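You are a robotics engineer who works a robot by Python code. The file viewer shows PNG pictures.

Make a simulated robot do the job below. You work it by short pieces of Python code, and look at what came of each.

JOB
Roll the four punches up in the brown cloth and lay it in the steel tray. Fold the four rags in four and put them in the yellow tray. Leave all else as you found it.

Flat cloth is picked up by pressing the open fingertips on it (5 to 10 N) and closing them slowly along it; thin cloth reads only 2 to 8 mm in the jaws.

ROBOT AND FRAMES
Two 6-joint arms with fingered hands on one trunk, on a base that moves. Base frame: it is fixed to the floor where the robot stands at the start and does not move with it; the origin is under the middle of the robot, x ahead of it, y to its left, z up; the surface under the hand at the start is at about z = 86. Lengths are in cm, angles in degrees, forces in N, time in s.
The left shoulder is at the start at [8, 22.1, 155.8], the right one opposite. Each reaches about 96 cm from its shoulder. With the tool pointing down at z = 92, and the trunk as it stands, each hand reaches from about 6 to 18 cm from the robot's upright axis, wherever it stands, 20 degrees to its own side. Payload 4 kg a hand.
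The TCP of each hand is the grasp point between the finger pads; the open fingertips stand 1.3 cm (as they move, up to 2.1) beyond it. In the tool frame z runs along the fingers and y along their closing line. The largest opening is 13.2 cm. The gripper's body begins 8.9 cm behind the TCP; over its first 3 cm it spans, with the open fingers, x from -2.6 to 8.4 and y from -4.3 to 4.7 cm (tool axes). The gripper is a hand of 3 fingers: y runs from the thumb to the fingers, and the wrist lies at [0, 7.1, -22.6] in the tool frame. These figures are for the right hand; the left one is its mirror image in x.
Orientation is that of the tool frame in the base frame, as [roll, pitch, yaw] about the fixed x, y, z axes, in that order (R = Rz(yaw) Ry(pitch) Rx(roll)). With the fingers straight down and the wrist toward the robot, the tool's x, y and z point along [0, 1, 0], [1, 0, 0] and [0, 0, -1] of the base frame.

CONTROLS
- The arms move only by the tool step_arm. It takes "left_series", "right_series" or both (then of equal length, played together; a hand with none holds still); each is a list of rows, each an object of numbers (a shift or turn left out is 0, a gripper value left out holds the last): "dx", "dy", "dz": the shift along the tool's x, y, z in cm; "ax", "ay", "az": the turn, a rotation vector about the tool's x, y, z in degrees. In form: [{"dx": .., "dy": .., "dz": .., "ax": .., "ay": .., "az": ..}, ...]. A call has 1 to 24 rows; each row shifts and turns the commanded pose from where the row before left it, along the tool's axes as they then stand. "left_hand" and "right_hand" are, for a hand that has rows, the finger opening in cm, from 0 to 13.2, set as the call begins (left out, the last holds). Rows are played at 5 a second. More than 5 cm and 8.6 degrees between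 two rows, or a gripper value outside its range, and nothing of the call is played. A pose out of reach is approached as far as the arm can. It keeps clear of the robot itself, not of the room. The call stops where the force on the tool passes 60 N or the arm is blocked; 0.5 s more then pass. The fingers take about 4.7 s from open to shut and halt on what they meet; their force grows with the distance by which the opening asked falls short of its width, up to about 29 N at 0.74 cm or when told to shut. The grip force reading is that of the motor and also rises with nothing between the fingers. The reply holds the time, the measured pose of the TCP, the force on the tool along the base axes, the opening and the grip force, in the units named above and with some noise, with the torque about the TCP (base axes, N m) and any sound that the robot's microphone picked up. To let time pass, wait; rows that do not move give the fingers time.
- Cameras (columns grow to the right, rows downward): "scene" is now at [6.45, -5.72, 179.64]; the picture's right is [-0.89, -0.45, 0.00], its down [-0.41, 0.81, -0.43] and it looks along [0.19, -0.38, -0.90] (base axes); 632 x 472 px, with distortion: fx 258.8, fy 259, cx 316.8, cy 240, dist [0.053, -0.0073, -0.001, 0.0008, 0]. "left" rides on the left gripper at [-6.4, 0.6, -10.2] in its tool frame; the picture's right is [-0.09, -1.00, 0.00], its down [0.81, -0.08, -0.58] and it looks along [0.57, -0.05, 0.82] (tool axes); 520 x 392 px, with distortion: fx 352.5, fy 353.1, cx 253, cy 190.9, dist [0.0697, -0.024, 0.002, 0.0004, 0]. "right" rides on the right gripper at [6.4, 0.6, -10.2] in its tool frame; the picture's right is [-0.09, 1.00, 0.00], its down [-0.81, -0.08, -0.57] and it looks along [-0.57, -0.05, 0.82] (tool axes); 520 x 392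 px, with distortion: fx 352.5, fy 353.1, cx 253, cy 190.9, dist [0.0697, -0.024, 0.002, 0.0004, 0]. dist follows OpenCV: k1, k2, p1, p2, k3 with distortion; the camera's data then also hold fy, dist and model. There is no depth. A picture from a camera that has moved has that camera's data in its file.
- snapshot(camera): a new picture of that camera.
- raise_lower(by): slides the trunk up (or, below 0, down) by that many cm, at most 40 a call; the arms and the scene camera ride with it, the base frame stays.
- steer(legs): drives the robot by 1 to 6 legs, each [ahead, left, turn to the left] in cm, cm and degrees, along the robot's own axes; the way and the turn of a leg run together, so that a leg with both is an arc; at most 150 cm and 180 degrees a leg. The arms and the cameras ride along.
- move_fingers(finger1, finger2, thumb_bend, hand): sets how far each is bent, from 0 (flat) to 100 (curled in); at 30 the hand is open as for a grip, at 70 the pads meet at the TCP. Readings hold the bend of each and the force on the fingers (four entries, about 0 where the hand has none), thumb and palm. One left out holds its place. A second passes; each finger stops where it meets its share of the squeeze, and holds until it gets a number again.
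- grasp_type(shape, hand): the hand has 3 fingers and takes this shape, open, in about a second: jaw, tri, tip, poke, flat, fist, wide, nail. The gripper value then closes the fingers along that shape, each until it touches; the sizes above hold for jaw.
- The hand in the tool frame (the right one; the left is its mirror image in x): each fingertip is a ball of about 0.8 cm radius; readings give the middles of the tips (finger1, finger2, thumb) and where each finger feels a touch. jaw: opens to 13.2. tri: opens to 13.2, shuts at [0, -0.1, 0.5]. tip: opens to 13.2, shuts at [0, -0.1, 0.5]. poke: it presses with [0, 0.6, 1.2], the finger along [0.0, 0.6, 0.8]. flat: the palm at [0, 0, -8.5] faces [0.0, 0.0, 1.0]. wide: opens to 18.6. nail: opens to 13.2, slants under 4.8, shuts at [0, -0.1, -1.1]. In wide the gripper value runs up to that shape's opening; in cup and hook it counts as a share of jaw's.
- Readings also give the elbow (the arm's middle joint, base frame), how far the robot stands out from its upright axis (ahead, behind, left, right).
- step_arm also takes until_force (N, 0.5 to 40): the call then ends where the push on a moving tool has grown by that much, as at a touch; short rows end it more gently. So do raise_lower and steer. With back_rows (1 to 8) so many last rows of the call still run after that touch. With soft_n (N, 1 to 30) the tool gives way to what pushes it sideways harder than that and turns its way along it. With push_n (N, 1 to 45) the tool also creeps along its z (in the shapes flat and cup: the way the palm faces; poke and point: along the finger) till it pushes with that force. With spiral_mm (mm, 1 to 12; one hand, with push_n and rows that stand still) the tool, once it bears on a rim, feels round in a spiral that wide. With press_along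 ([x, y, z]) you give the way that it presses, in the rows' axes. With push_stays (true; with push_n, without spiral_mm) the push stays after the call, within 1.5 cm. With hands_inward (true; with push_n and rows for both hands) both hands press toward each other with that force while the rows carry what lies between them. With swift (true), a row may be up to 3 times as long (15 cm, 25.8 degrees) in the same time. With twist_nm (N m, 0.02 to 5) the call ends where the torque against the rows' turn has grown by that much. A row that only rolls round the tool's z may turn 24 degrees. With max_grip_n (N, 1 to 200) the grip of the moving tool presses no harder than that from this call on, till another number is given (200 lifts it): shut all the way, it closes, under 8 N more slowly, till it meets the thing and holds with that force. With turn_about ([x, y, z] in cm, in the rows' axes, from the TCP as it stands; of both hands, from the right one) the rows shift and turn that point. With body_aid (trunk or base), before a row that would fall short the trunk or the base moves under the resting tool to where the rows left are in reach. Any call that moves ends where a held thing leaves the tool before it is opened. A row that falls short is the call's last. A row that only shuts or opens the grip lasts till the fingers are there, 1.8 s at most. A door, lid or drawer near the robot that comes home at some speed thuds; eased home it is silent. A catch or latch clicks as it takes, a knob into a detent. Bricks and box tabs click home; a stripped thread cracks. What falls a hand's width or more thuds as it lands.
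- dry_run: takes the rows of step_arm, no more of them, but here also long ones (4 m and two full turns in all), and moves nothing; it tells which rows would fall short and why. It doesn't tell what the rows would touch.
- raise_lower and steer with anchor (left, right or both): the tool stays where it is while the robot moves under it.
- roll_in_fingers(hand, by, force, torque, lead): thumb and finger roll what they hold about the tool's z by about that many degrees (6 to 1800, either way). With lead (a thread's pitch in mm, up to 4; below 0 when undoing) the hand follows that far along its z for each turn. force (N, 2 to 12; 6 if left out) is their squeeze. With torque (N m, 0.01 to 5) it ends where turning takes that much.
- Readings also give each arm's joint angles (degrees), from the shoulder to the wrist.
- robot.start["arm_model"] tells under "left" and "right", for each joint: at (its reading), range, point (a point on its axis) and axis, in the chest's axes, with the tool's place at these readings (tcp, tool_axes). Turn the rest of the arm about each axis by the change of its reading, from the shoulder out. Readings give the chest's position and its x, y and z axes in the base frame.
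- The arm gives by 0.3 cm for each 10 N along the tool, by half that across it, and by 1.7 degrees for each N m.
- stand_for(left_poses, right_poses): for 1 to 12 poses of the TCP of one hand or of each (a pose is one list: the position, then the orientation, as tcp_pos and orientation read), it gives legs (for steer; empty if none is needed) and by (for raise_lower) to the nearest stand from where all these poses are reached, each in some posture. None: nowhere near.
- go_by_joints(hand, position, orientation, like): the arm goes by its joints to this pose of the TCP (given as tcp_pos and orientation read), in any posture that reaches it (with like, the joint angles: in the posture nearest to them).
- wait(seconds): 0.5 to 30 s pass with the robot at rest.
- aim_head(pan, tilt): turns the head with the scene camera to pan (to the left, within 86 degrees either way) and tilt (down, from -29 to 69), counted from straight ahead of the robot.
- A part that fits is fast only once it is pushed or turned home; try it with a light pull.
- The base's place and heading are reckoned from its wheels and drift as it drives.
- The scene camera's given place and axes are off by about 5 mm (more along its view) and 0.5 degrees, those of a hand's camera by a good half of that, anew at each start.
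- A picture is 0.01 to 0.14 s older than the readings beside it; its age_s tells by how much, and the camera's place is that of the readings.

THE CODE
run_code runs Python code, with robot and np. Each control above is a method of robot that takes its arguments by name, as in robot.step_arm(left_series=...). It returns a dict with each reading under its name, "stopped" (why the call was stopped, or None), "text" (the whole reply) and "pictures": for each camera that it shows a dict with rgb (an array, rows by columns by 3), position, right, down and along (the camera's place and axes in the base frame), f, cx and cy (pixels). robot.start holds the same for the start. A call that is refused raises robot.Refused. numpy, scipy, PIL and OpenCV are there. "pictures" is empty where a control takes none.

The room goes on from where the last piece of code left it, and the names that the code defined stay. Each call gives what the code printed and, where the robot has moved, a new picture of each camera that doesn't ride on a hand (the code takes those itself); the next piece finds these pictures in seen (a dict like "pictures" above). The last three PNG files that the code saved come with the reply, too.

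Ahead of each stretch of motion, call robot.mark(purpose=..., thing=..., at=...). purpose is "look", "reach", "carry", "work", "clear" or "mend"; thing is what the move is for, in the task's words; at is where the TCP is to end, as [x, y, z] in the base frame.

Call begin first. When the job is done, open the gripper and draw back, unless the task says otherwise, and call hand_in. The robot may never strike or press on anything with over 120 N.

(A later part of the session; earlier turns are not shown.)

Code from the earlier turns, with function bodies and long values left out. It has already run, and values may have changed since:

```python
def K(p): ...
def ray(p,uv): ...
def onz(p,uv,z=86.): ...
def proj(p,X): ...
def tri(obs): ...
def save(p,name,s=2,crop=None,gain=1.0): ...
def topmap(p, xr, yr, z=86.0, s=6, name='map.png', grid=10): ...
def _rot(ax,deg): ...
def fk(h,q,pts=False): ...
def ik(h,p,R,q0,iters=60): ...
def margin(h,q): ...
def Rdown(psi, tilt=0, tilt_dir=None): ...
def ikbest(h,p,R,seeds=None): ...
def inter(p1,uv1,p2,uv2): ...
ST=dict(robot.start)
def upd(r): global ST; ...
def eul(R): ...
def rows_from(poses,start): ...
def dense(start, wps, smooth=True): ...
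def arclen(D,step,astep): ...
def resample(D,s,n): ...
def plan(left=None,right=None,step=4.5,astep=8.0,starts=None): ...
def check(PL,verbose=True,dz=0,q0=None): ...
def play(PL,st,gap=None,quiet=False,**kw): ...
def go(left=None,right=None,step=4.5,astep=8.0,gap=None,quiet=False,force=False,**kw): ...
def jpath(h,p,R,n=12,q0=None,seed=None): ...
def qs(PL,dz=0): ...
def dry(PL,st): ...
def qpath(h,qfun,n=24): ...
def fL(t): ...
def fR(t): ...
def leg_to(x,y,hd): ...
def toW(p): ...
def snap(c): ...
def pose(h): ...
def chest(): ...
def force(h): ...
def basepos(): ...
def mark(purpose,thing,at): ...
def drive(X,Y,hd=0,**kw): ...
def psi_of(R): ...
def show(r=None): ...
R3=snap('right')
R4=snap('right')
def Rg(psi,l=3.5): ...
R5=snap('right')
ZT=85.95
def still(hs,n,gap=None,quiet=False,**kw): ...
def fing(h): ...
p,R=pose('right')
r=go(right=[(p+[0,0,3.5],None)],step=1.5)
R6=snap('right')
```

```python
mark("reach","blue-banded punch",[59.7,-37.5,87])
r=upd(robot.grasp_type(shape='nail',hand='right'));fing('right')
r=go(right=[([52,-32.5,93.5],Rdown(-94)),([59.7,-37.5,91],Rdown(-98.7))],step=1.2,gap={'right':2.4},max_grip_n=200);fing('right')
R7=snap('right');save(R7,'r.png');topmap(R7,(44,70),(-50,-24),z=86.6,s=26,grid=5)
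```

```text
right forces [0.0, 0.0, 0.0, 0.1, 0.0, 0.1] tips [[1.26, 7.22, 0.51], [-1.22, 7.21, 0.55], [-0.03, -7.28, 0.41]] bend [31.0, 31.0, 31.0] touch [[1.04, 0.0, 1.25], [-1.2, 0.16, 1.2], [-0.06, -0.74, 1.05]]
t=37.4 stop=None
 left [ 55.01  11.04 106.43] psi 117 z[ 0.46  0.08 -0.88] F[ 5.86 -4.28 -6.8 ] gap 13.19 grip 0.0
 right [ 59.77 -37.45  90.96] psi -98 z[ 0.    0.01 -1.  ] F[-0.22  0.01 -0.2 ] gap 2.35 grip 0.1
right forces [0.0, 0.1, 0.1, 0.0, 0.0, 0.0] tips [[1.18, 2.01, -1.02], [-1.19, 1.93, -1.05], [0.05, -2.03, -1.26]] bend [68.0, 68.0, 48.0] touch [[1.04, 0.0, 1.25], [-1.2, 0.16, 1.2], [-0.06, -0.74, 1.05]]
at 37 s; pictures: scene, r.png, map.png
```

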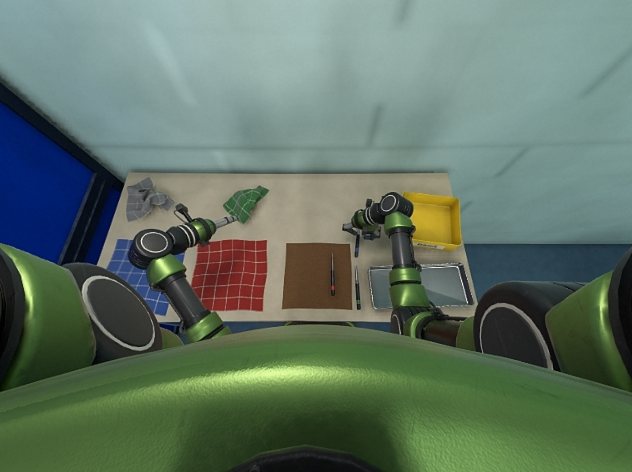

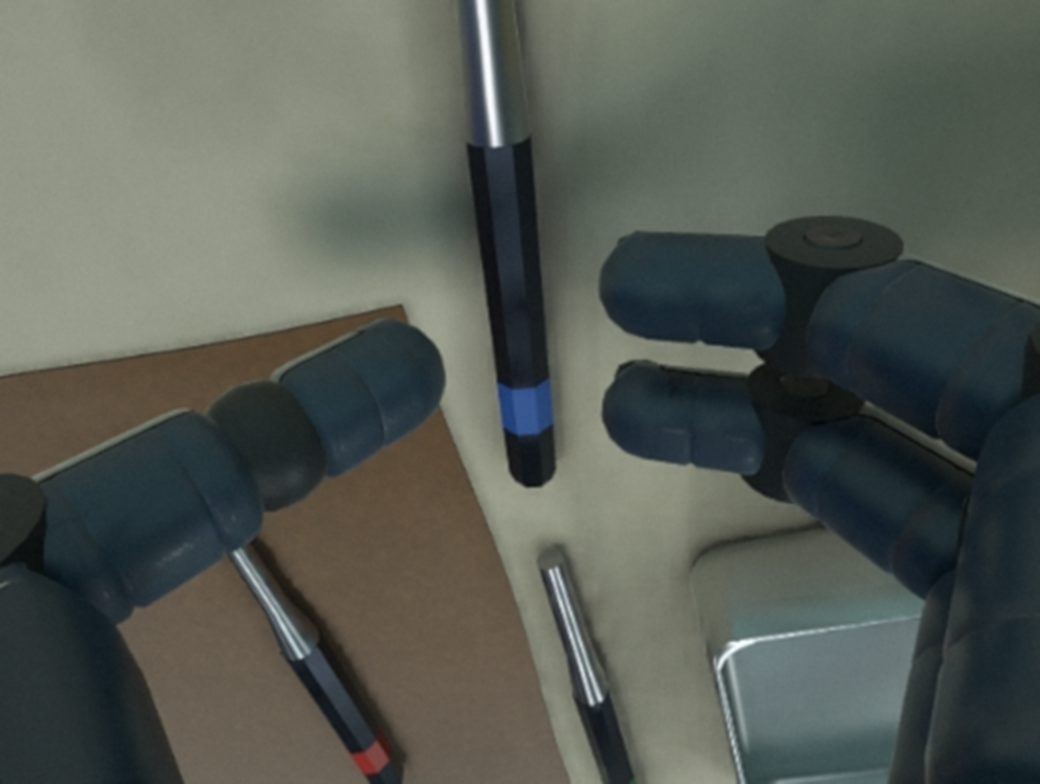

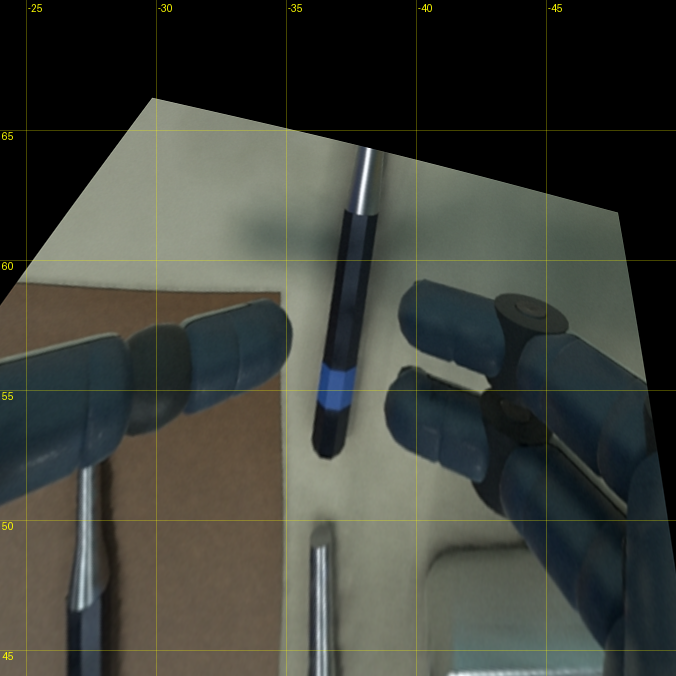

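```python
r=go(right=[([59.75,-37.5,86.7],Rg(-98.7,2))],step=1.5,quiet=True)
r=go(right=[([59.75,-37.5,85.0],None)],step=0.2,until_force=3);fing('right')
r=still(['right'],4,gap={'right':0},max_grip_n=8,push_n=3);fing('right')
mark("carry","blue-banded punch",[44.8,-26,87.5])
p,R=pose('right')
r=go(right=[(p+[0,0,3.2],None)],step=0.8);fing('right')
R8=snap('right');save(R8,'r.png')
```

```text
t=40.4 stop=stopped in row 7 (right hand): the force on the tool changed by as much as was asked; the commanded pose now lies on the row's line, as far along as the tool got
 left [ 55.01  11.04 106.43] psi 117 z[ 0.46  0.08 -0.88] F[ 5.52 -3.86 -7.1 ] gap 13.19 grip 0.0
 right [ 59.74 -37.52  85.94] psi -99 z[-0.01 -0.03 -1.  ] F[-0.13  0.18  1.4 ] gap 2.35 grip 0.0
right forces [0.0, 0.0, 0.1, 0.0, 1.5, 0.1] tips [[1.18, 2.01, -1.02], [-1.19, 1.93, -1.05], [0.05, -2.03, -1.26]] bend [68.0, 68.0, 48.0] touch [None, None, [0.07, -1.97, -0.09]]
t=42.7 stop=None
 left [ 54.99  11.05 106.43] psi 117 z[ 0.46  0.08 -0.88] F[ 5.35 -3.76 -7.3 ] gap 13.19 grip 0.0
 right [ 59.72 -37.49  85.77] psi -99 z[-0.01 -0.04 -1.  ] F[-0.01 -0.22  2.8 ] gap 1.04 grip 8.3
right forces [3.5, 3.9, 0.0, 0.0, 8.1, 0.0] tips [[1.12, 1.14, -1.06], [-1.22, 1.29, -1.08], [-0.03, -1.36, -1.33]] bend [73.0, 73.0, 53.0] touch [[1.05, 0.56, -1.09], [-1.25, 0.66, -1.06], [-0.08, -0.65, -1.18]]
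t=44.2 stop=None
 left [ 54.99  11.05 106.44] psi 117 z[ 0.46  0.08 -0.88] F[ 5.87 -4.05 -6.9 ] gap 13.19 grip 0.0
 right [ 59.71 -37.47  88.83] psi -99 z[-0.01 -0.04 -1.  ] F[ 0.17 -0.1  -2.7 ] gap 1.01 grip 8.0
right forces [3.0, 2.9, 0.0, 0.0, 5.9, 0.0] tips [[1.12, 1.14, -1.06], [-1.22, 1.29, -1.08], [-0.03, -1.36, -1.33]] bend [73.0, 73.0, 53.0] touch [[1.1, 0.58, -1.09], [-1.21, 0.56, -1.02], [0.0, -0.67, -1.22]]
at 44 s; pictures: scene, r.png
```

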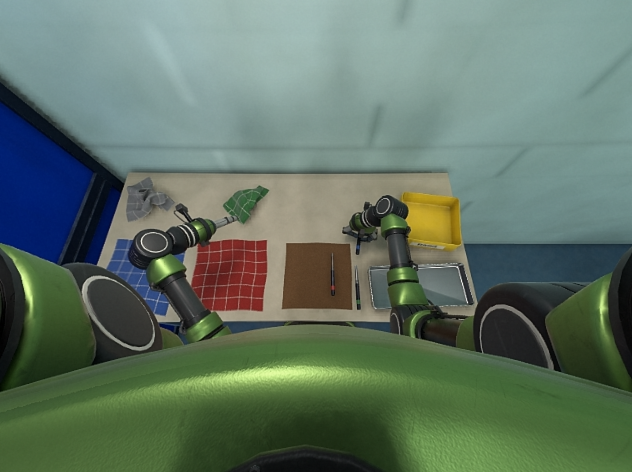

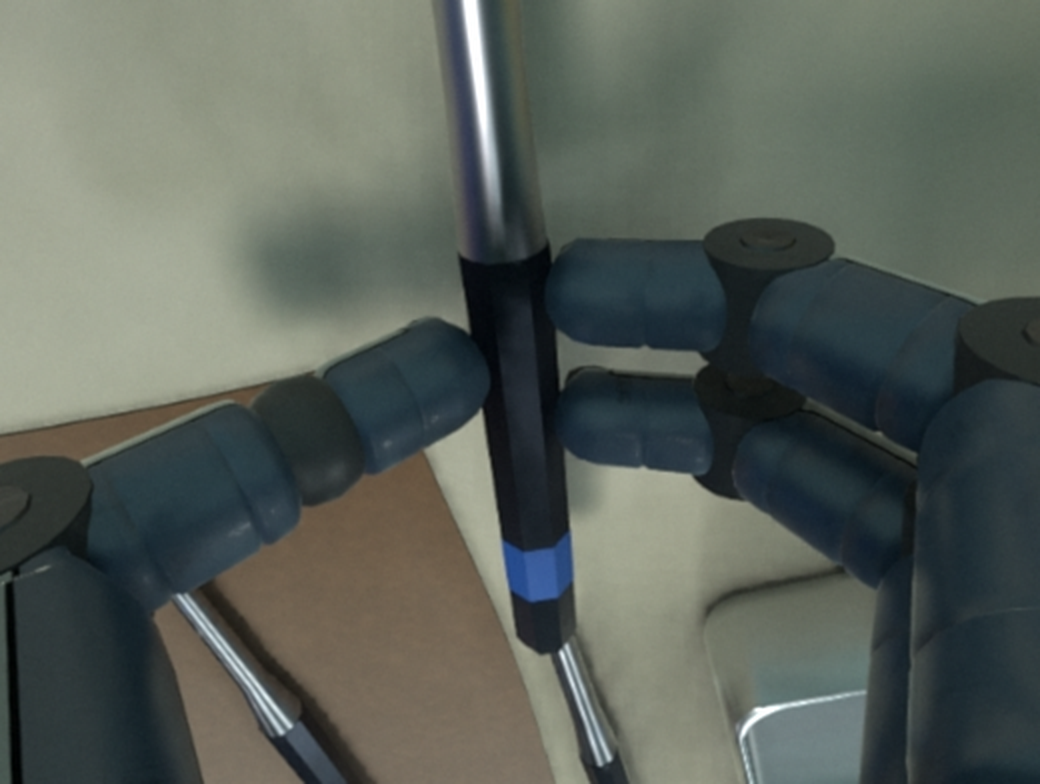

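```python
r=go(right=[([53,-31,90.3],Rg(-93,2)),([45.0,-26.0,89.2],Rg(-90,2)),([45.0,-26.0,87.9],None)],step=2.2,quiet=True)
r=go(right=[([45.0,-26.0,86.8],None)],step=0.2,until_force=3);fing('right')
save(snap('right'),'r0.png')
mark("clear","blue-banded punch",[45,-26,90.5])
r=still(['right'],3,gap={'right':2.4},quiet=True)
p,R=pose('right')
r=go(right=[(p+[0,0,3.0],None)],step=1.5)
R9=snap('right');save(R9,'r.png');topmap(R9,(30,52),(-44,-14),z=86.7,s=30,grid=5)
```

```text
t=48.9 stop=stopped in row 6 (right hand): the force on the tool changed by as much as was asked; the commanded pose now lies on the row's line, as far along as the tool got
 left [ 54.99  11.07 106.42] psi 117 z[ 0.46  0.08 -0.88] F[ 5.65 -4.04 -7.  ] gap 13.19 grip 0.0
 right [ 44.96 -25.98  87.06] psi -90 z[ 0.   -0.04 -1.  ] F[-0.54 -0.16 -0.6 ] gap 0.93 grip 7.8
right forces [3.9, 4.5, 0.0, 0.0, 7.1, 0.1] tips [[1.12, 1.14, -1.06], [-1.22, 1.29, -1.08], [0.06, -1.37, -1.2]] bend [73.0, 73.0, 54.0] touch [[1.08, 0.61, -1.08], [-1.13, 0.79, -0.93], [0.03, -0.73, -1.16]]
t=51.5 stop=None
 left [ 54.99  11.06 106.43] psi 117 z[ 0.46  0.08 -0.88] F[ 5.88 -3.83 -7.3 ] gap 13.19 grip 0.0
 right [ 45.   -26.02  90.04] psi -90 z[ 0.   -0.04 -1.  ] F[ 0.06  0.31 -0.8 ] gap 2.35 grip 0.0
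at 51 s; pictures: scene, r0.png, r.png, map.png
```

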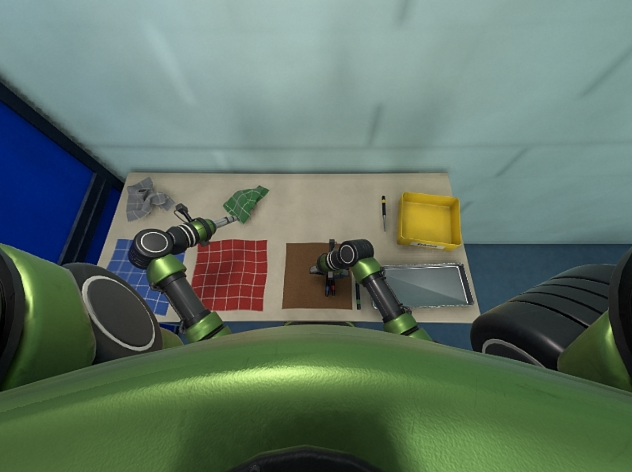

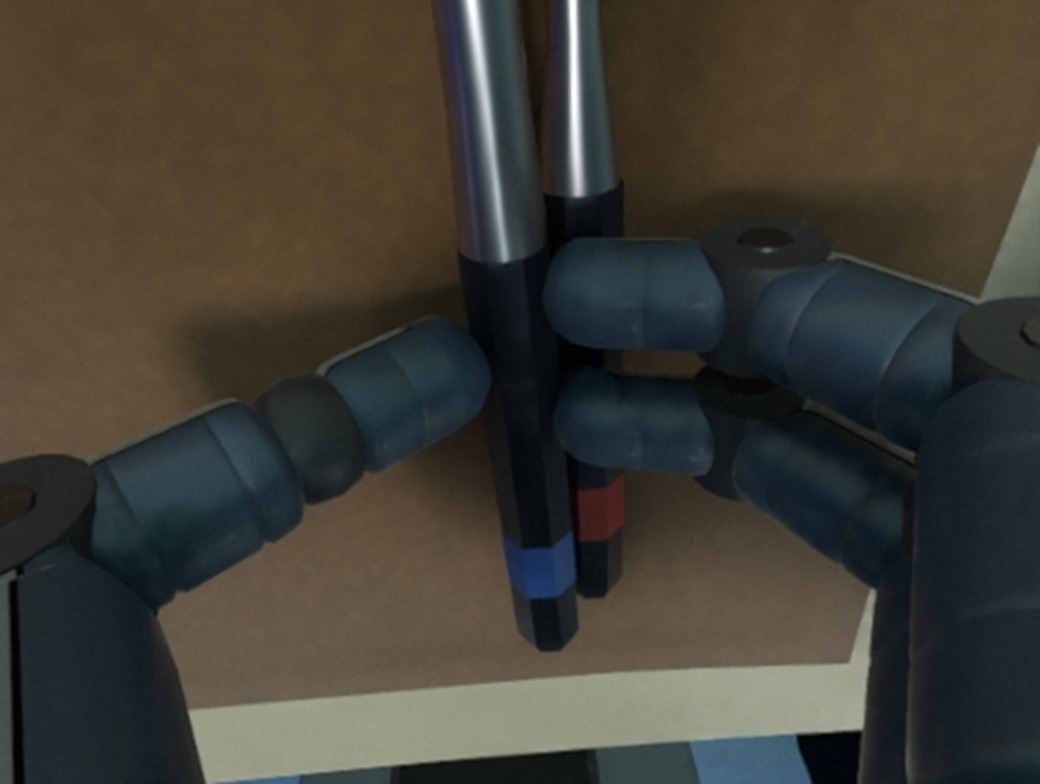

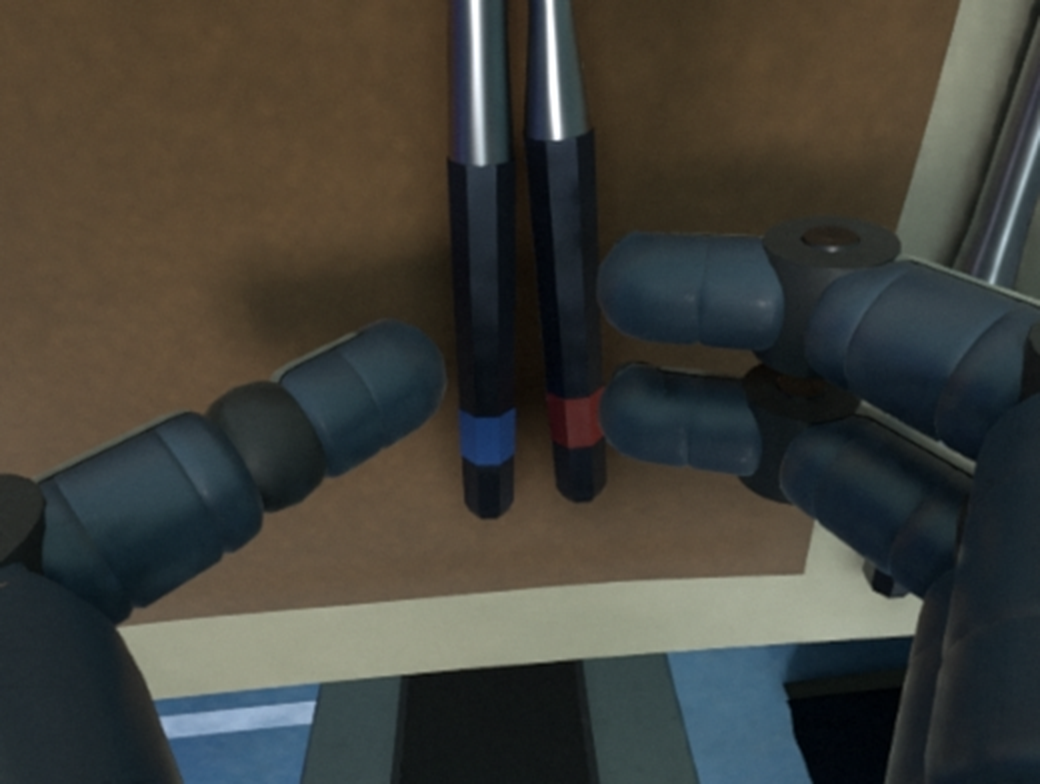

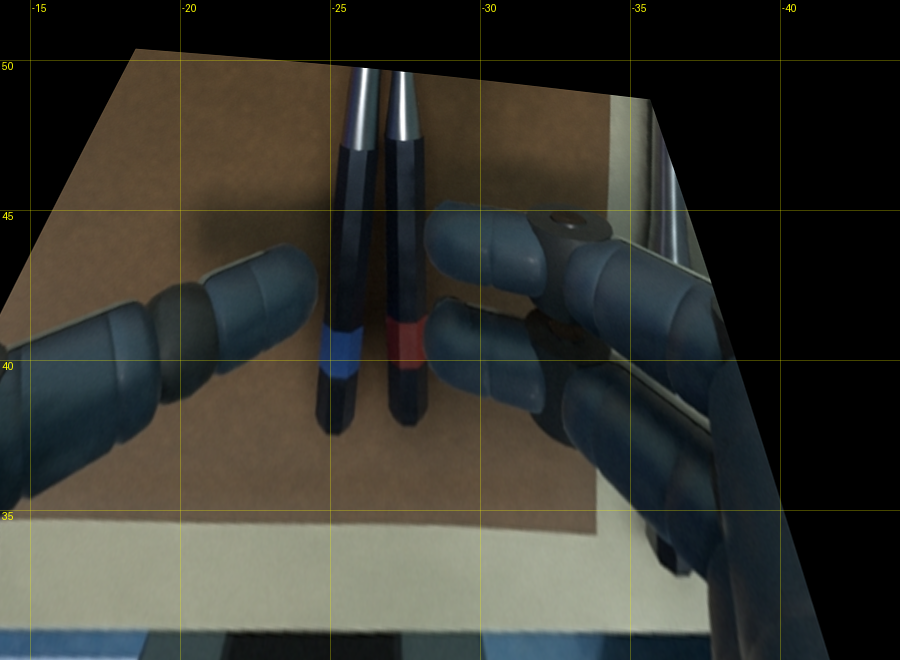

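```python
CAMT={'right':dict(position=np.array([6.4,0.6,-10.2])),'left':dict(position=np.array([-6.4,0.6,-10.2]))}
for h in('left','right'):
    pc=snap(h);p,R=pose(h)
    CAMT[h]=dict(pc);del CAMT[h]['rgb']
    CAMT[h]['position']=R.T@(pc['position']-p)
    for k in('right','down','along'): CAMT[h][k]=R.T@pc[k]
def onx(h,uv,x):
    d=ray(CAMT[h],uv)[0];o=CAMT[h]['position'];return o+d*(x-o[0])/d[0]
print('nail 2.4: DIP',onx('right',[416,119],2.2),'DIP2',onx('right',[403,193],-0.2),'PIP~',onx('right',[560,175],2.3))
print('nail 1.0: DIP',onx('right',[384,120],2.2),'PIP',onx('right',[524,165],2.3),'thumb',onx('right',[0,249],1.1))
print('jaw 2.7: DIP',onx('right',[392,108],2.2),'PIP',onx('right',[500,162],2.3),'thumb',onx('right',[33,243],1.1))
print('jaw 1.0: DIP',onx('right',[349,111],2.2),'PIP',onx('right',[454,162],2.3),'thumb',onx('right',[54,237],1.1))
print(tri([(R4,[234,309]),(R3,[184,320])]),tri([(R7,[361,329]),(R3,[184,320])]))
print(onz(R4,[[230,330],[245,385]],88.7),onz(R4,[[170,260],[186,328],[202,384]],86.6))
```

```text
nail 2.4: DIP [ 2.2   4.53 -1.57] DIP2 [-0.2   4.59 -1.51] PIP~ [ 2.3   5.89 -4.6 ]
nail 1.0: DIP [ 2.2   3.77 -1.46] PIP [ 2.3   5.53 -4.19] thumb [ 1.1  -5.57 -4.18]
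jaw 2.7: DIP [ 2.2   4.19 -0.75] PIP [ 2.3   5.2  -4.02] thumb [ 1.1  -4.88 -4.06]
jaw 1.0: DIP [ 2.2   3.04 -0.68] PIP [ 2.3   4.4  -3.89] thumb [ 1.1  -4.47 -3.91]
(array([ 47.56, -40.62,  89.26]), [0.00633881651211362, 0.0063388165121011485]) (array([ 47.57, -40.66,  89.35]), [0.029439960332976405, 0.029439960332984894])
[[ 44.58 -40.03  88.7 ]
 [ 37.37 -40.48  88.7 ]] [[ 49.38 -36.44  86.6 ]
 [ 41.96 -36.22  86.6 ]
 [ 33.64 -36.25  86.6 ]]
at 51 s; pictures: none, as the robot has not moved
```

```python
mark("reach","green-banded punch",[40.5,-36.1,88.2])
r=upd(robot.move_fingers(finger1=71,finger2=71,thumb_bend=67,hand='right'));fing('right');print(ST['right_shape'],ST['right_finger_gap'])
r=go(right=[([42.5,-32,91.8],Rg(-90,4)),([40.5,-36.1,91.2],Rg(-90,5))],step=2.2);fing('right')
R10=snap('right');save(R10,'r.png');topmap(R10,(28,50),(-48,-22),z=86.6,s=30,grid=5)
```

```text
right forces [0.0, 0.1, 0.0, 0.0, 0.1, 0.0] tips [[1.18, 0.86, -0.61], [-1.19, 0.87, -0.64], [0.06, -1.03, -0.42]] bend [73.0, 73.0, 63.0] touch [[1.08, 0.61, -1.08], [-1.13, 0.79, -0.93], [0.03, -0.73, -1.16]]
fingers 0.78
t=55.0 stop=None
 left [ 54.97  11.05 106.44] psi 117 z[ 0.46  0.08 -0.88] F[ 5.71 -3.73 -6.9 ] gap 13.19 grip 0.0
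 right [ 40.56 -36.1   91.27] psi -90 z[ 0.   -0.09 -1.  ] F[-0.26  0.15 -0.4 ] gap 0.43 grip 0.2
right forces [0.0, 0.0, 0.1, 0.1, 0.1, 0.1] tips [[1.21, 0.0, -0.08], [-1.25, 0.07, -0.13], [-0.03, -1.41, 0.4]] bend [75.0, 74.0, 67.0] touch [[1.08, 0.61, -1.08], [-1.13, 0.79, -0.93], [0.03, -0.73, -1.16]]
at 55 s; pictures: scene, r.png, map.png
```

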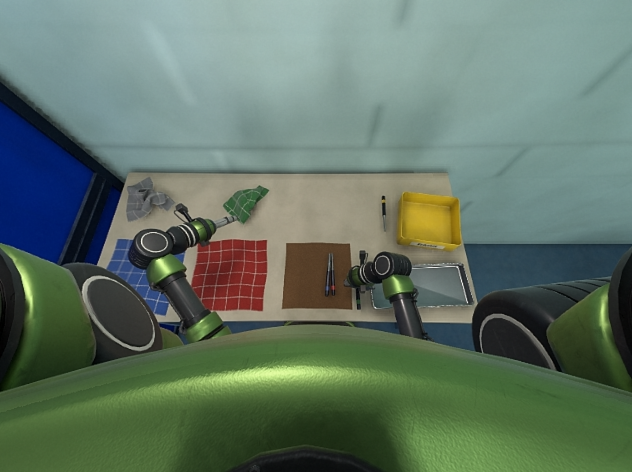

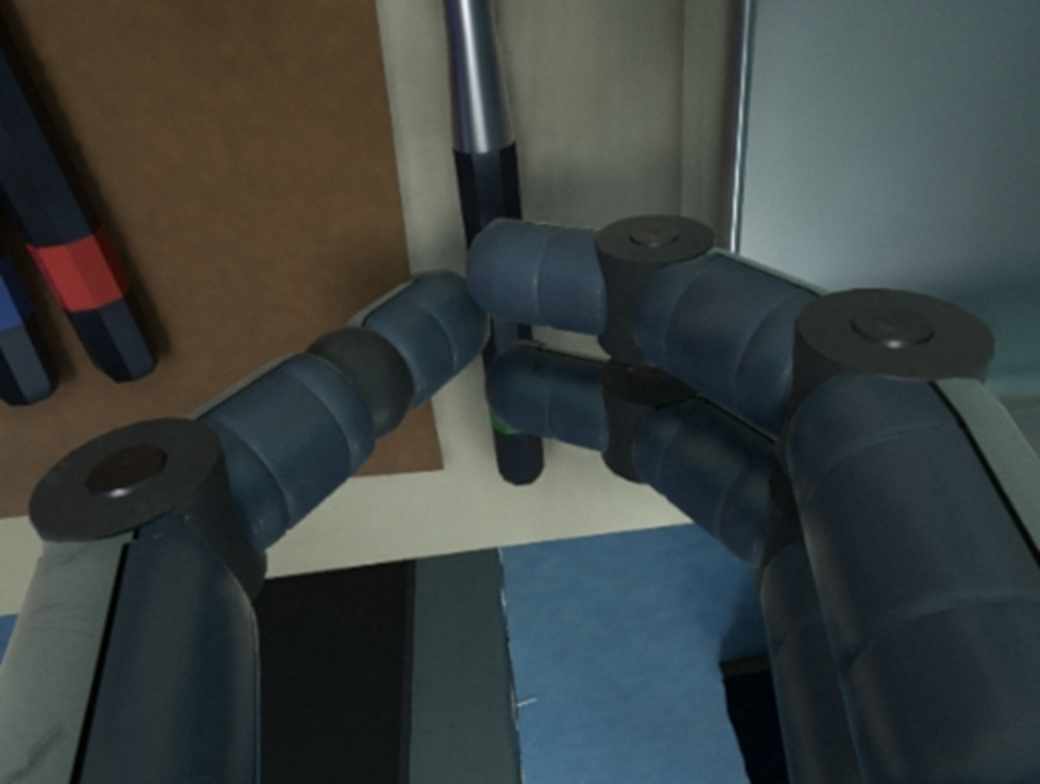

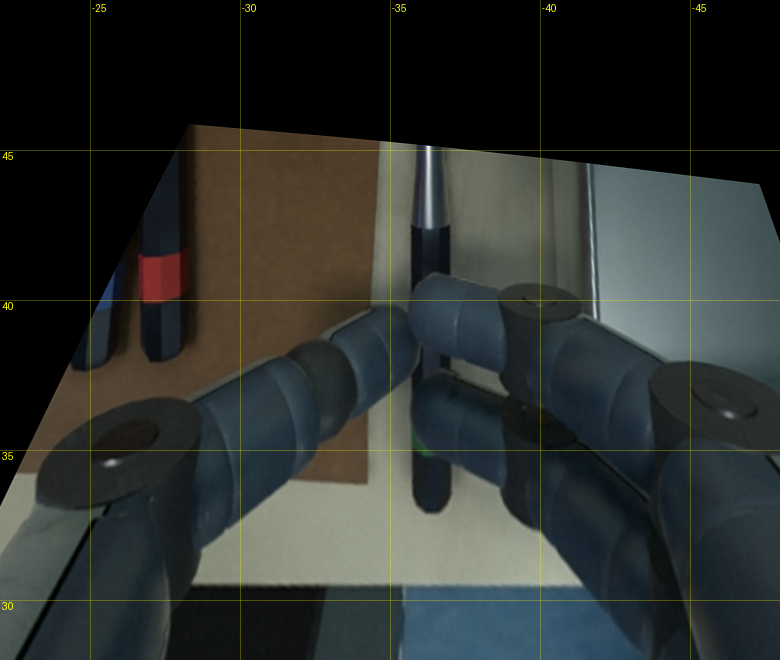

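```python
r=upd(robot.move_fingers(finger1=65.5,finger2=65.5,thumb_bend=68,hand='right'));fing('right')
T=np.array(ST['right_fingertips']);mid=(T[:2].mean(0)+T[2])/2;print(mid,np.linalg.norm(T[:2].mean(0)-T[2]))
save(snap('right'),'r.png')
```

```text
right forces [0.1, 0.0, 0.0, 0.1, 0.0, 0.0] tips [[1.22, 1.36, 0.56], [-1.28, 1.44, 0.46], [0.02, -1.24, 0.32]] bend [67.0, 66.0, 68.0] touch [[1.08, 0.61, -1.08], [-1.13, 0.79, -0.93], [0.03, -0.73, -1.16]]
[-0.01  0.08  0.42] 2.6473005118422046
at 56 s; pictures: scene, r.png
```

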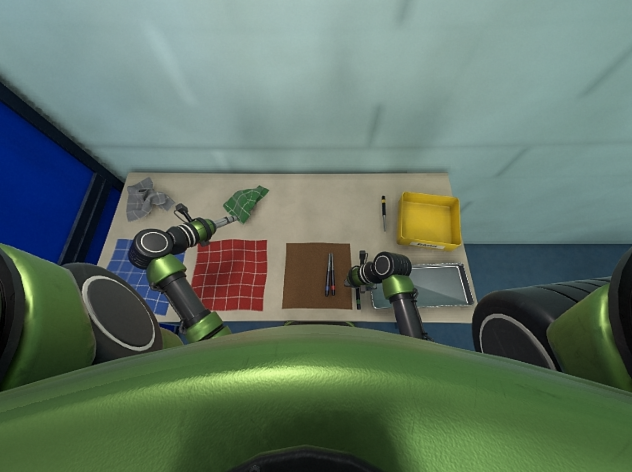

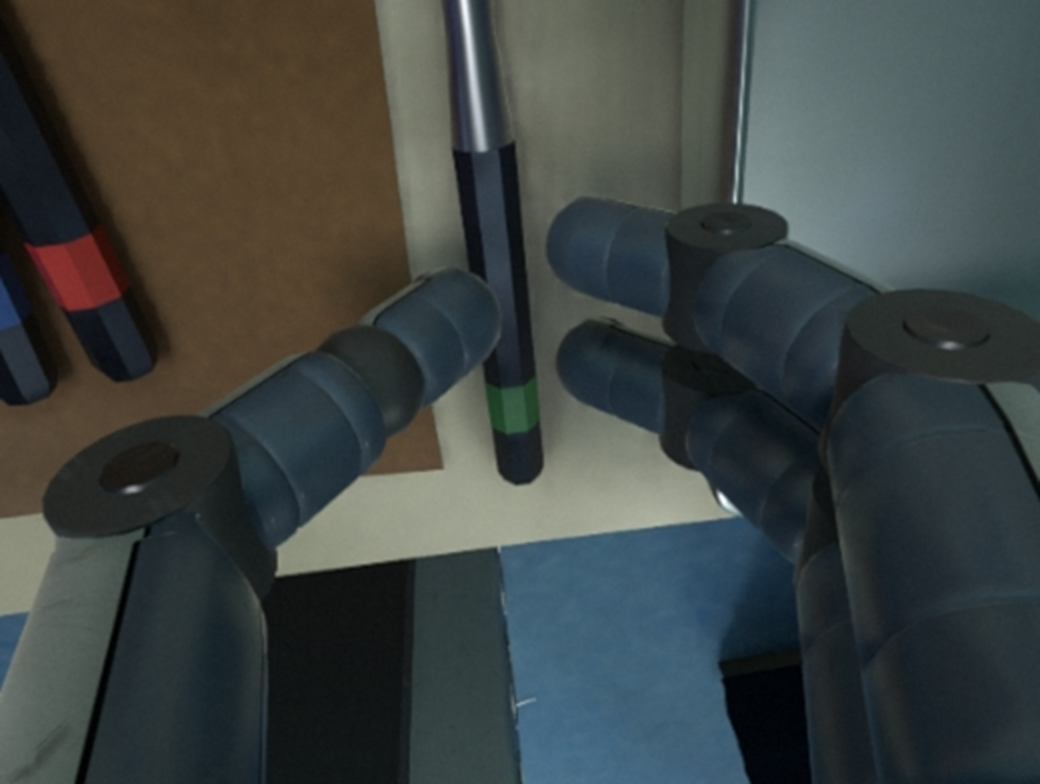

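```python
r=upd(robot.move_fingers(finger1=67.8,finger2=67.8,hand='right'));fing('right')
T=np.array(ST['right_fingertips']);mid=(T[:2].mean(0)+T[2])/2;ch=np.linalg.norm(T[:2].mean(0)-T[2]);print(mid,ch)
Rv=Rg(-90,12)
hgt=np.sqrt(max(1.5**2-(ch/2)**2,0.1))
pc=np.array([40.4,-36.35,ZT+0.65])
ptcp=pc-Rv@(mid+[0,0,hgt]);print(ptcp)
r=go(right=[(ptcp+[0,0.1,0.9],Rv)],step=1.2,quiet=True)
r=go(right=[(ptcp+[0,0,-0.8],Rv)],step=0.2,until_force=3);fing('right')
save(snap('right'),'r.png')
```

```text
right forces [0.1, 0.0, 0.0, 0.0, 0.1, 0.0] tips [[1.22, 1.32, 0.56], [-1.21, 1.26, 0.52], [0.02, -1.24, 0.32]] bend [67.0, 67.0, 68.0] touch [[1.08, 0.61, -1.08], [-1.13, 0.79, -0.93], [0.03, -0.73, -1.16]]
[0.01 0.03 0.43] 2.5395915025846185
[ 40.39 -36.07  87.8 ]
t=59.7 stop=stopped in row 5 (right hand): the force on the tool changed by as much as was asked; the commanded pose now lies on the row's line, as far along as the tool got
 left [ 54.96  11.04 106.44] psi 117 z[ 0.46  0.08 -0.88] F[ 5.82 -4.14 -6.9 ] gap 13.19 grip 0.0
 right [ 40.4  -36.01  88.2 ] psi -90 z[ 0.   -0.21 -0.98] F[0.2  0.57 0.7 ] gap 1.48 grip 0.2
right forces [0.0, 0.0, 0.2, 0.0, 0.9, 0.0] tips [[1.22, 1.32, 0.56], [-1.21, 1.26, 0.52], [-0.02, -1.41, 0.47]] bend [67.0, 67.0, 68.0] touch [None, None, [-0.01, -0.87, 1.1]]
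at 60 s; pictures: scene, r.png
```

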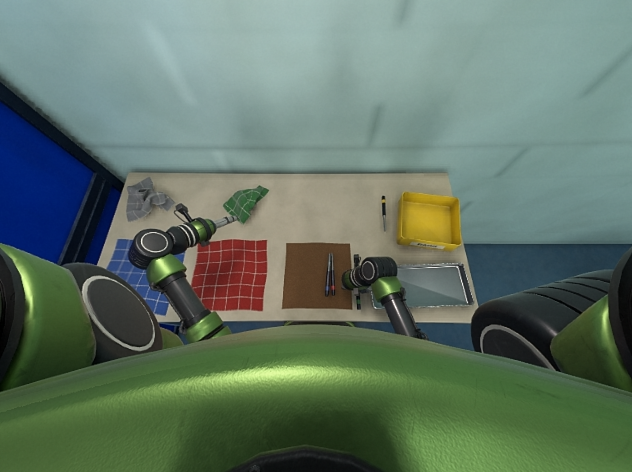

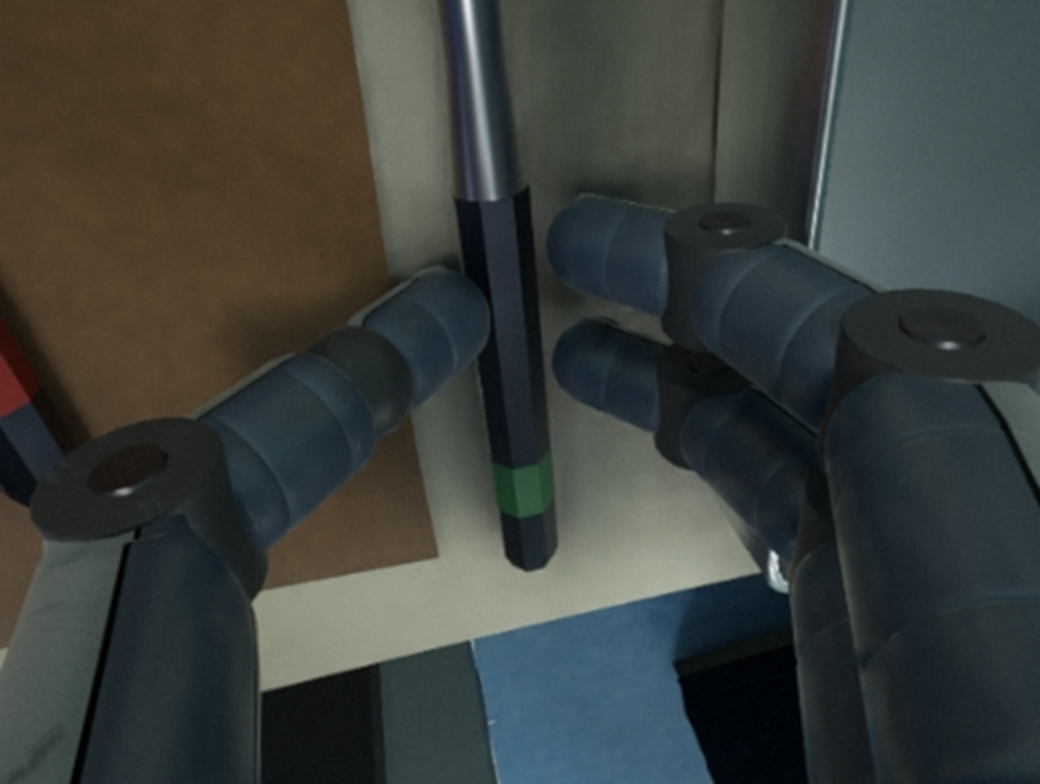

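```python
mark("work","green-banded punch: slide it clear of the tray",[53.5,-35.9,87.9])
p,R=pose('right')
r=go(right=[(p+[0,0.12,-0.35],Rv)],step=0.25,quiet=True)
r=upd(robot.move_fingers(finger1=72,finger2=72,hand='right'));show();fing('right')
p,R=pose('right')
r=go(right=[(p+[5,0.15,0],Rv),(p+[13.5,-0.3,0],Rv)],step=0.7);fing('right')
R11=snap('right');save(R11,'r.png');topmap(R11,(40,62),(-48,-22),z=86.6,s=30,grid=5)
```

```text
t=61.8 stop=None
 left [ 54.95  11.06 106.45] psi 117 z[ 0.46  0.08 -0.88] F[ 5.46 -4.17 -7.1 ] gap 13.19 grip 0.0
 right [ 40.41 -35.89  87.92] psi -90 z[ 0.   -0.21 -0.98] F[-0.18 -0.13  2.4 ] gap 1.10 grip 2.9
right forces [1.7, 1.2, 0.1, 0.1, 2.1, 0.0] tips [[1.18, 1.14, 0.49], [-1.28, 0.92, 0.51], [0.04, -1.22, 0.51]] bend [68.0, 69.0, 69.0] touch [[1.17, 0.68, 0.83], [-1.11, 0.57, 0.91], [0.01, -0.66, 0.84]]
t=66.3 stop=None
 left [ 54.97  11.07 106.43] psi 117 z[ 0.46  0.08 -0.88] F[ 5.51 -4.08 -7.  ] gap 13.19 grip 0.2
 right [ 53.77 -36.07  87.82] psi -90 z[-0.01 -0.21 -0.98] F[-1.77  0.52  4.5 ] gap 1.13 grip 3.5
right forces [2.4, 1.8, 0.0, 0.0, 2.7, 0.0] tips [[1.18, 1.14, 0.49], [-1.28, 0.92, 0.51], [0.02, -1.29, 0.38]] bend [69.0, 69.0, 67.0] touch [[1.2, 0.45, 0.8], [-1.13, 0.38, 0.81], [-0.08, -0.67, 0.81]]
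at 66 s; pictures: scene, r.png, map.png
```

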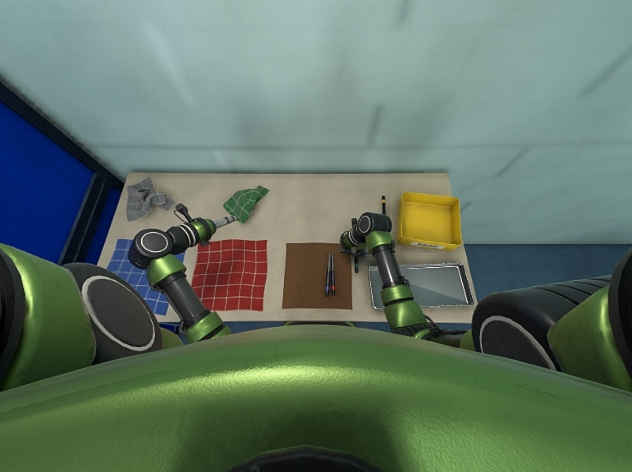

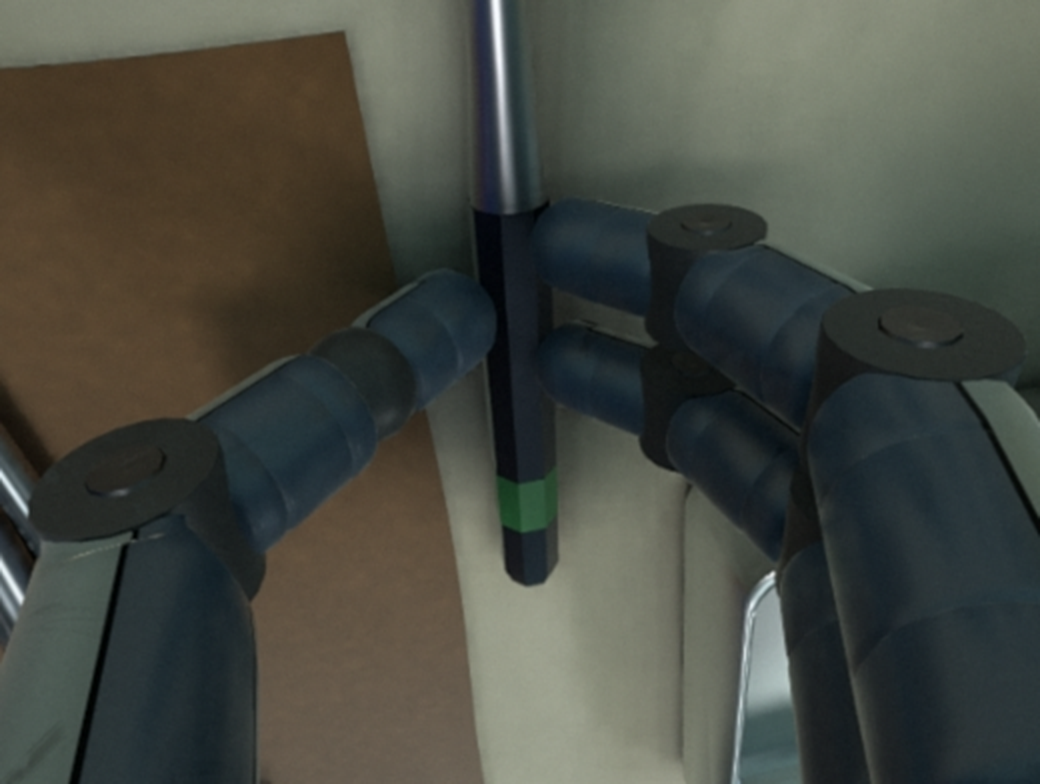

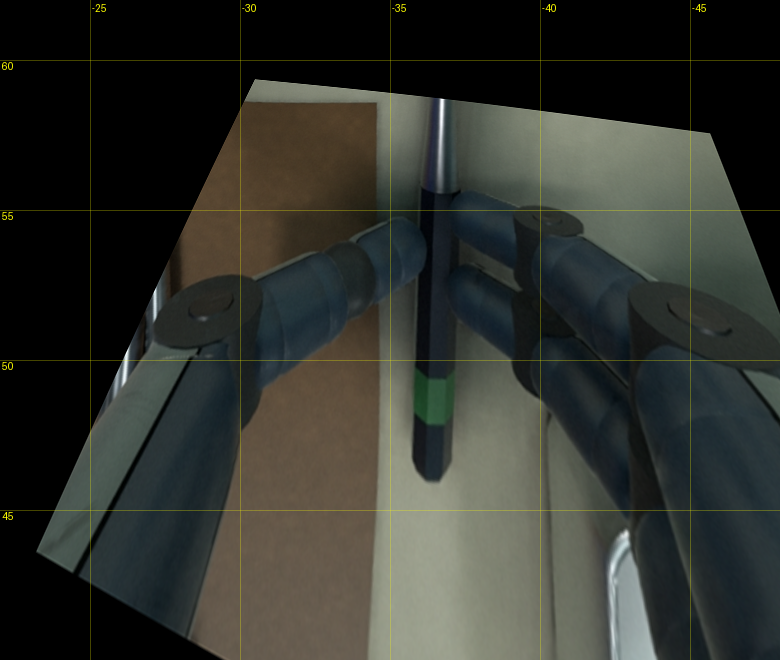

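```python
mark("reach","green-banded punch",[53.1,-36.7,85.9])
r=still(['right'],1,gap={'right':2.2},quiet=True);print(ST['right_shape']);fing('right')
r=go(right=[([53.1,-36.7,88.3],Rg(-92,2))],step=0.5,astep=2.5);fing('right');print(ST['right_shape'])
save(snap('right'),'r.png')
```

```text
nail
right forces [0.0, 0.0, 0.0, 0.0, 5.5, 0.0] tips [[1.22, 3.61, 0.36], [-1.25, 3.62, 0.42], [0.08, -3.12, 0.19]] bend [53.0, 53.0, 54.0] touch [None, None, [0.14, -3.28, 1.24]]
t=68.7 stop=None
 left [ 55.01  11.06 106.43] psi 117 z[ 0.46  0.08 -0.88] F[ 5.62 -3.69 -6.8 ] gap 13.19 grip 0.1
 right [ 53.06 -36.7   88.11] psi -92 z[-0.   -0.04 -1.  ] F[-0.03  0.36 -0.7 ] gap 2.81 grip 4.9
right forces [0.0, 0.0, 0.0, 0.0, 0.0, 0.1] tips [[1.22, 2.22, -1.1], [-1.16, 2.21, -1.15], [-0.1, -2.25, -1.2]] bend [66.0, 66.0, 48.0] touch [None, None, [0.14, -3.28, 1.24]]
nail
at 69 s; pictures: scene, r.png
```

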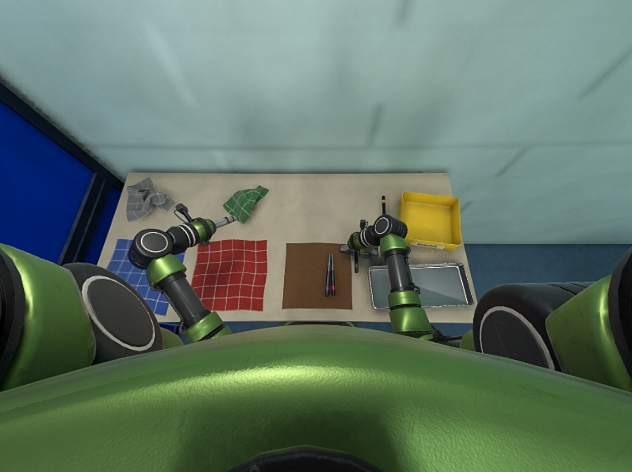

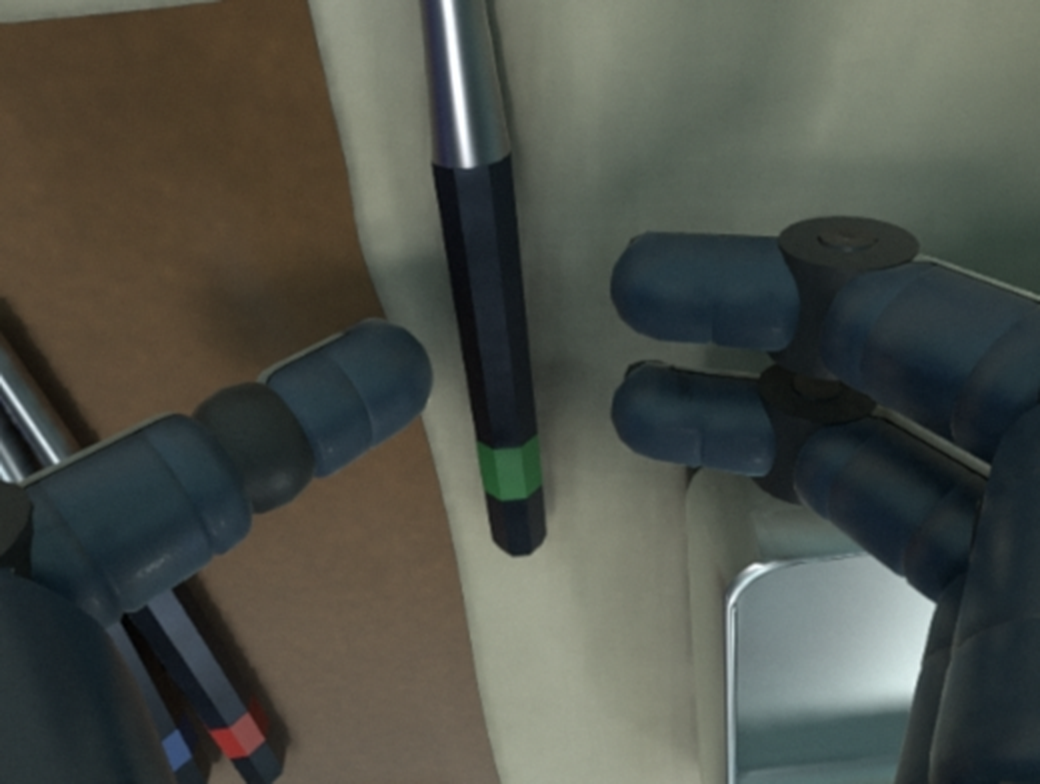

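```python
R12=snap('right');e=onz(R12,[[235.5,81],[255,235]],87.15);print(e)
d=e[0]-e[1];hd=np.degrees(np.arctan2(d[1],d[0]));d/=np.linalg.norm(d);c=e[0]-d*2.4;print(hd,c)
r=go(right=[([c[0],c[1],86.7],Rg(-90+hd,2))],step=0.6,quiet=True)
r=go(right=[([c[0],c[1],85.2],None)],step=0.2,until_force=3);fing('right')
r=still(['right'],4,gap={'right':0},max_grip_n=8,push_n=3);fing('right')
mark("carry","green-banded punch",[45,-24.3,87.3])
p,R=pose('right')
r=go(right=[(p+[0,0,3.2],None)],step=0.8);fing('right')
save(snap('right'),'r.png')
```

```text
[[ 55.88 -36.66  87.15]
 [ 49.35 -36.44  87.15]]
-1.9950473275476 [ 53.49 -36.58  87.15]
t=71.9 stop=stopped in row 7 (right hand): the force on the tool changed by as much as was asked; the commanded pose now lies on the row's line, as far along as the tool got
 left [ 55.02  11.04 106.41] psi 117 z[ 0.46  0.08 -0.88] F[ 5.03 -3.71 -7.  ] gap 13.19 grip 0.0
 right [ 53.51 -36.6   85.89] psi -92 z[-0.   -0.03 -1.  ] F[-0.12  0.41  1.9 ] gap 2.26 grip 0.0
right forces [0.0, 0.0, 0.0, 0.0, 1.8, 0.0] tips [[1.15, 1.93, -1.08], [-1.2, 1.83, -1.13], [-0.01, -1.98, -1.15]] bend [69.0, 69.0, 48.0] touch [None, None, [0.07, -1.88, -0.16]]
t=74.8 stop=None
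 left [ 54.98  11.05 106.43] psi 117 z[ 0.46  0.08 -0.88] F[ 5.75 -4.68 -7.  ] gap 13.19 grip 0.1
 right [ 53.48 -36.58  85.77] psi -92 z[-0.   -0.03 -1.  ] F[ 0.12 -0.41  2.4 ] gap 1.13 grip 7.7
right forces [3.6, 3.6, 0.0, 0.0, 7.4, 0.1] tips [[1.12, 1.15, -1.18], [-1.22, 1.07, -1.08], [0.02, -1.51, -1.29]] bend [73.0, 73.0, 52.0] touch [[1.16, 0.53, -1.04], [-1.16, 0.43, -1.1], [0.05, -0.94, -1.15]]
t=76.2 stop=None
 left [ 55.02  11.05 106.43] psi 117 z[ 0.46  0.08 -0.88] F[ 5.86 -4.28 -7.  ] gap 13.19 grip 0.0
 right [ 53.46 -36.62  88.88] psi -92 z[-0.   -0.03 -1.  ] F[-0.05 -0.09 -1.7 ] gap 1.07 grip 8.1
right forces [2.5, 2.4, 0.0, 0.0, 4.9, 0.1] tips [[1.12, 1.15, -1.18], [-1.17, 0.93, -1.11], [0.0, -1.55, -1.19]] bend [74.0, 74.0, 52.0] touch [[1.19, 0.42, -1.03], [-1.14, 0.28, -1.11], [0.08, -0.87, -1.07]]
at 76 s; pictures: scene, r.png
```

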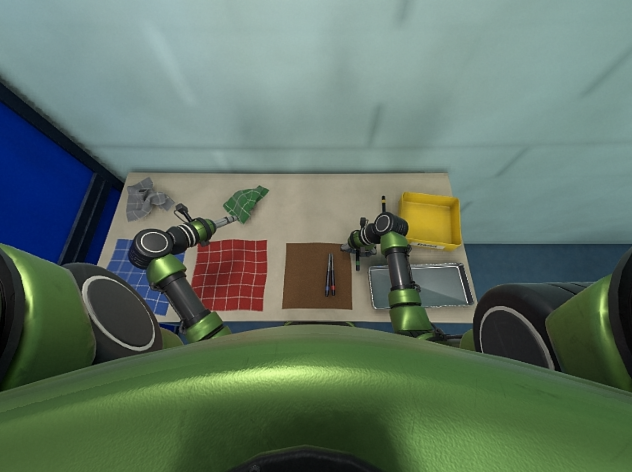

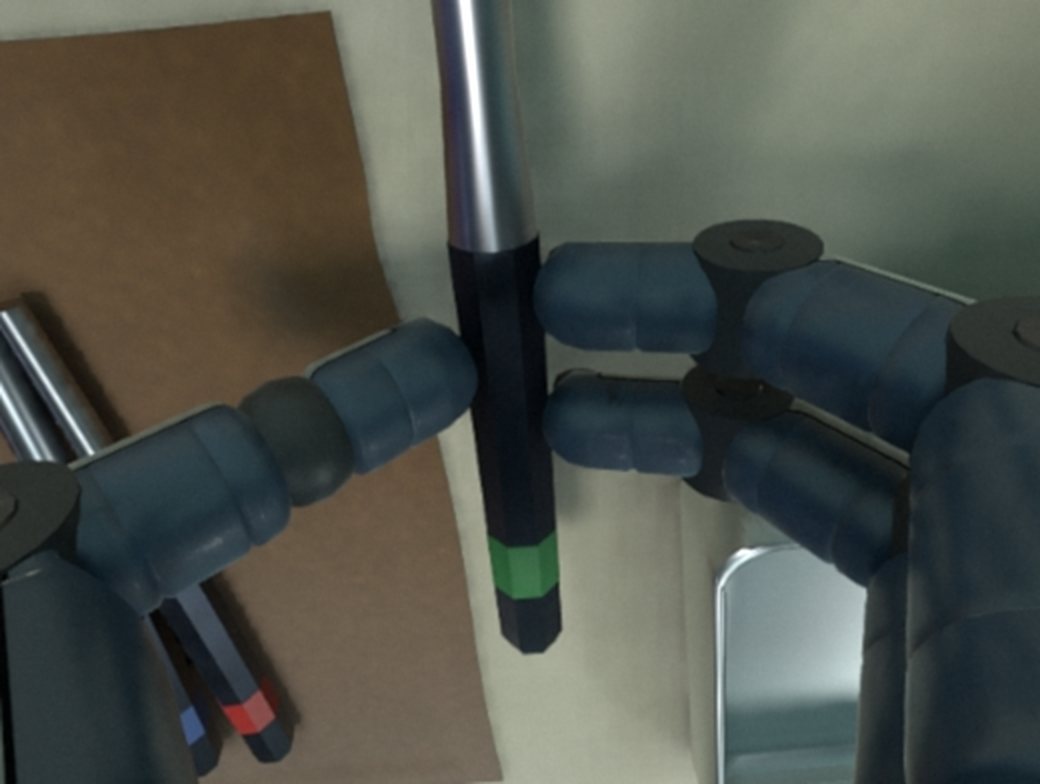

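```python
def onzt(h,uv,z):
    d=ray(CAMT[h],uv)[0];o=CAMT[h]['position'];return o+d*(z-o[2])/d[2]
a=onzt('right',[246.5,122],-1.5);b=onzt('right',[262,288],-1.5);print(a,b)
off=np.degrees(np.arctan2(a[1]-b[1],a[0]-b[0]));print(off)
Rp=Rg(-90-2.5+off,2)
r=go(right=[([50,-31,90.2],Rp),([45.0,-26.8,89.6],None),([45.0,-26.8,88.0],None)],step=1.8,quiet=True)
r=go(right=[([45.0,-26.8,86.3],None)],step=0.2,until_force=3);fing('right')
mark("clear","green-banded punch",[45,-26.8,90.5])
r=still(['right'],3,gap={'right':2.4},quiet=True)
p,R=pose('right')
r=go(right=[(p+[0,0,3.0],None)],step=1.5)
R13=snap('right');save(R13,'r.png');topmap(R13,(30,52),(-44,-14),z=86.9,s=30,grid=5)
```

```text
[ 2.51  0.17 -1.5 ] [-4.12  0.06 -1.5 ]
0.9595894340998086
t=80.5 stop=stopped in row 7 (right hand): the force on the tool changed by as much as was asked; the commanded pose now lies on the row's line, as far along as the tool got
 left [ 55.    11.06 106.41] psi 117 z[ 0.46  0.08 -0.88] F[ 5.48 -4.75 -7.4 ] gap 13.19 grip 0.0
 right [ 45.06 -26.82  87.26] psi -92 z[ 0.   -0.04 -1.  ] F[ 0.05  0.09 -0.4 ] gap 0.96 grip 7.9
right forces [3.2, 3.4, 0.1, 0.1, 8.0, 0.1] tips [[1.22, 1.08, -1.23], [-1.23, 1.03, -1.01], [-0.06, -1.54, -1.29]] bend [74.0, 73.0, 52.0] touch [[1.22, 0.49, -1.02], [-1.05, 0.37, -1.01], [-0.19, -0.99, -1.07]]
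t=83.3 stop=None
 left [ 54.98  11.06 106.43] psi 117 z[ 0.46  0.08 -0.88] F[ 5.2  -4.03 -7.  ] gap 13.19 grip 0.1
 right [ 45.04 -26.77  90.26] psi -92 z[ 0.01 -0.04 -1.  ] F[ 0.06  0.31 -0.7 ] gap 2.32 grip 0.1
at 83 s; pictures: scene, r.png, map.png
```

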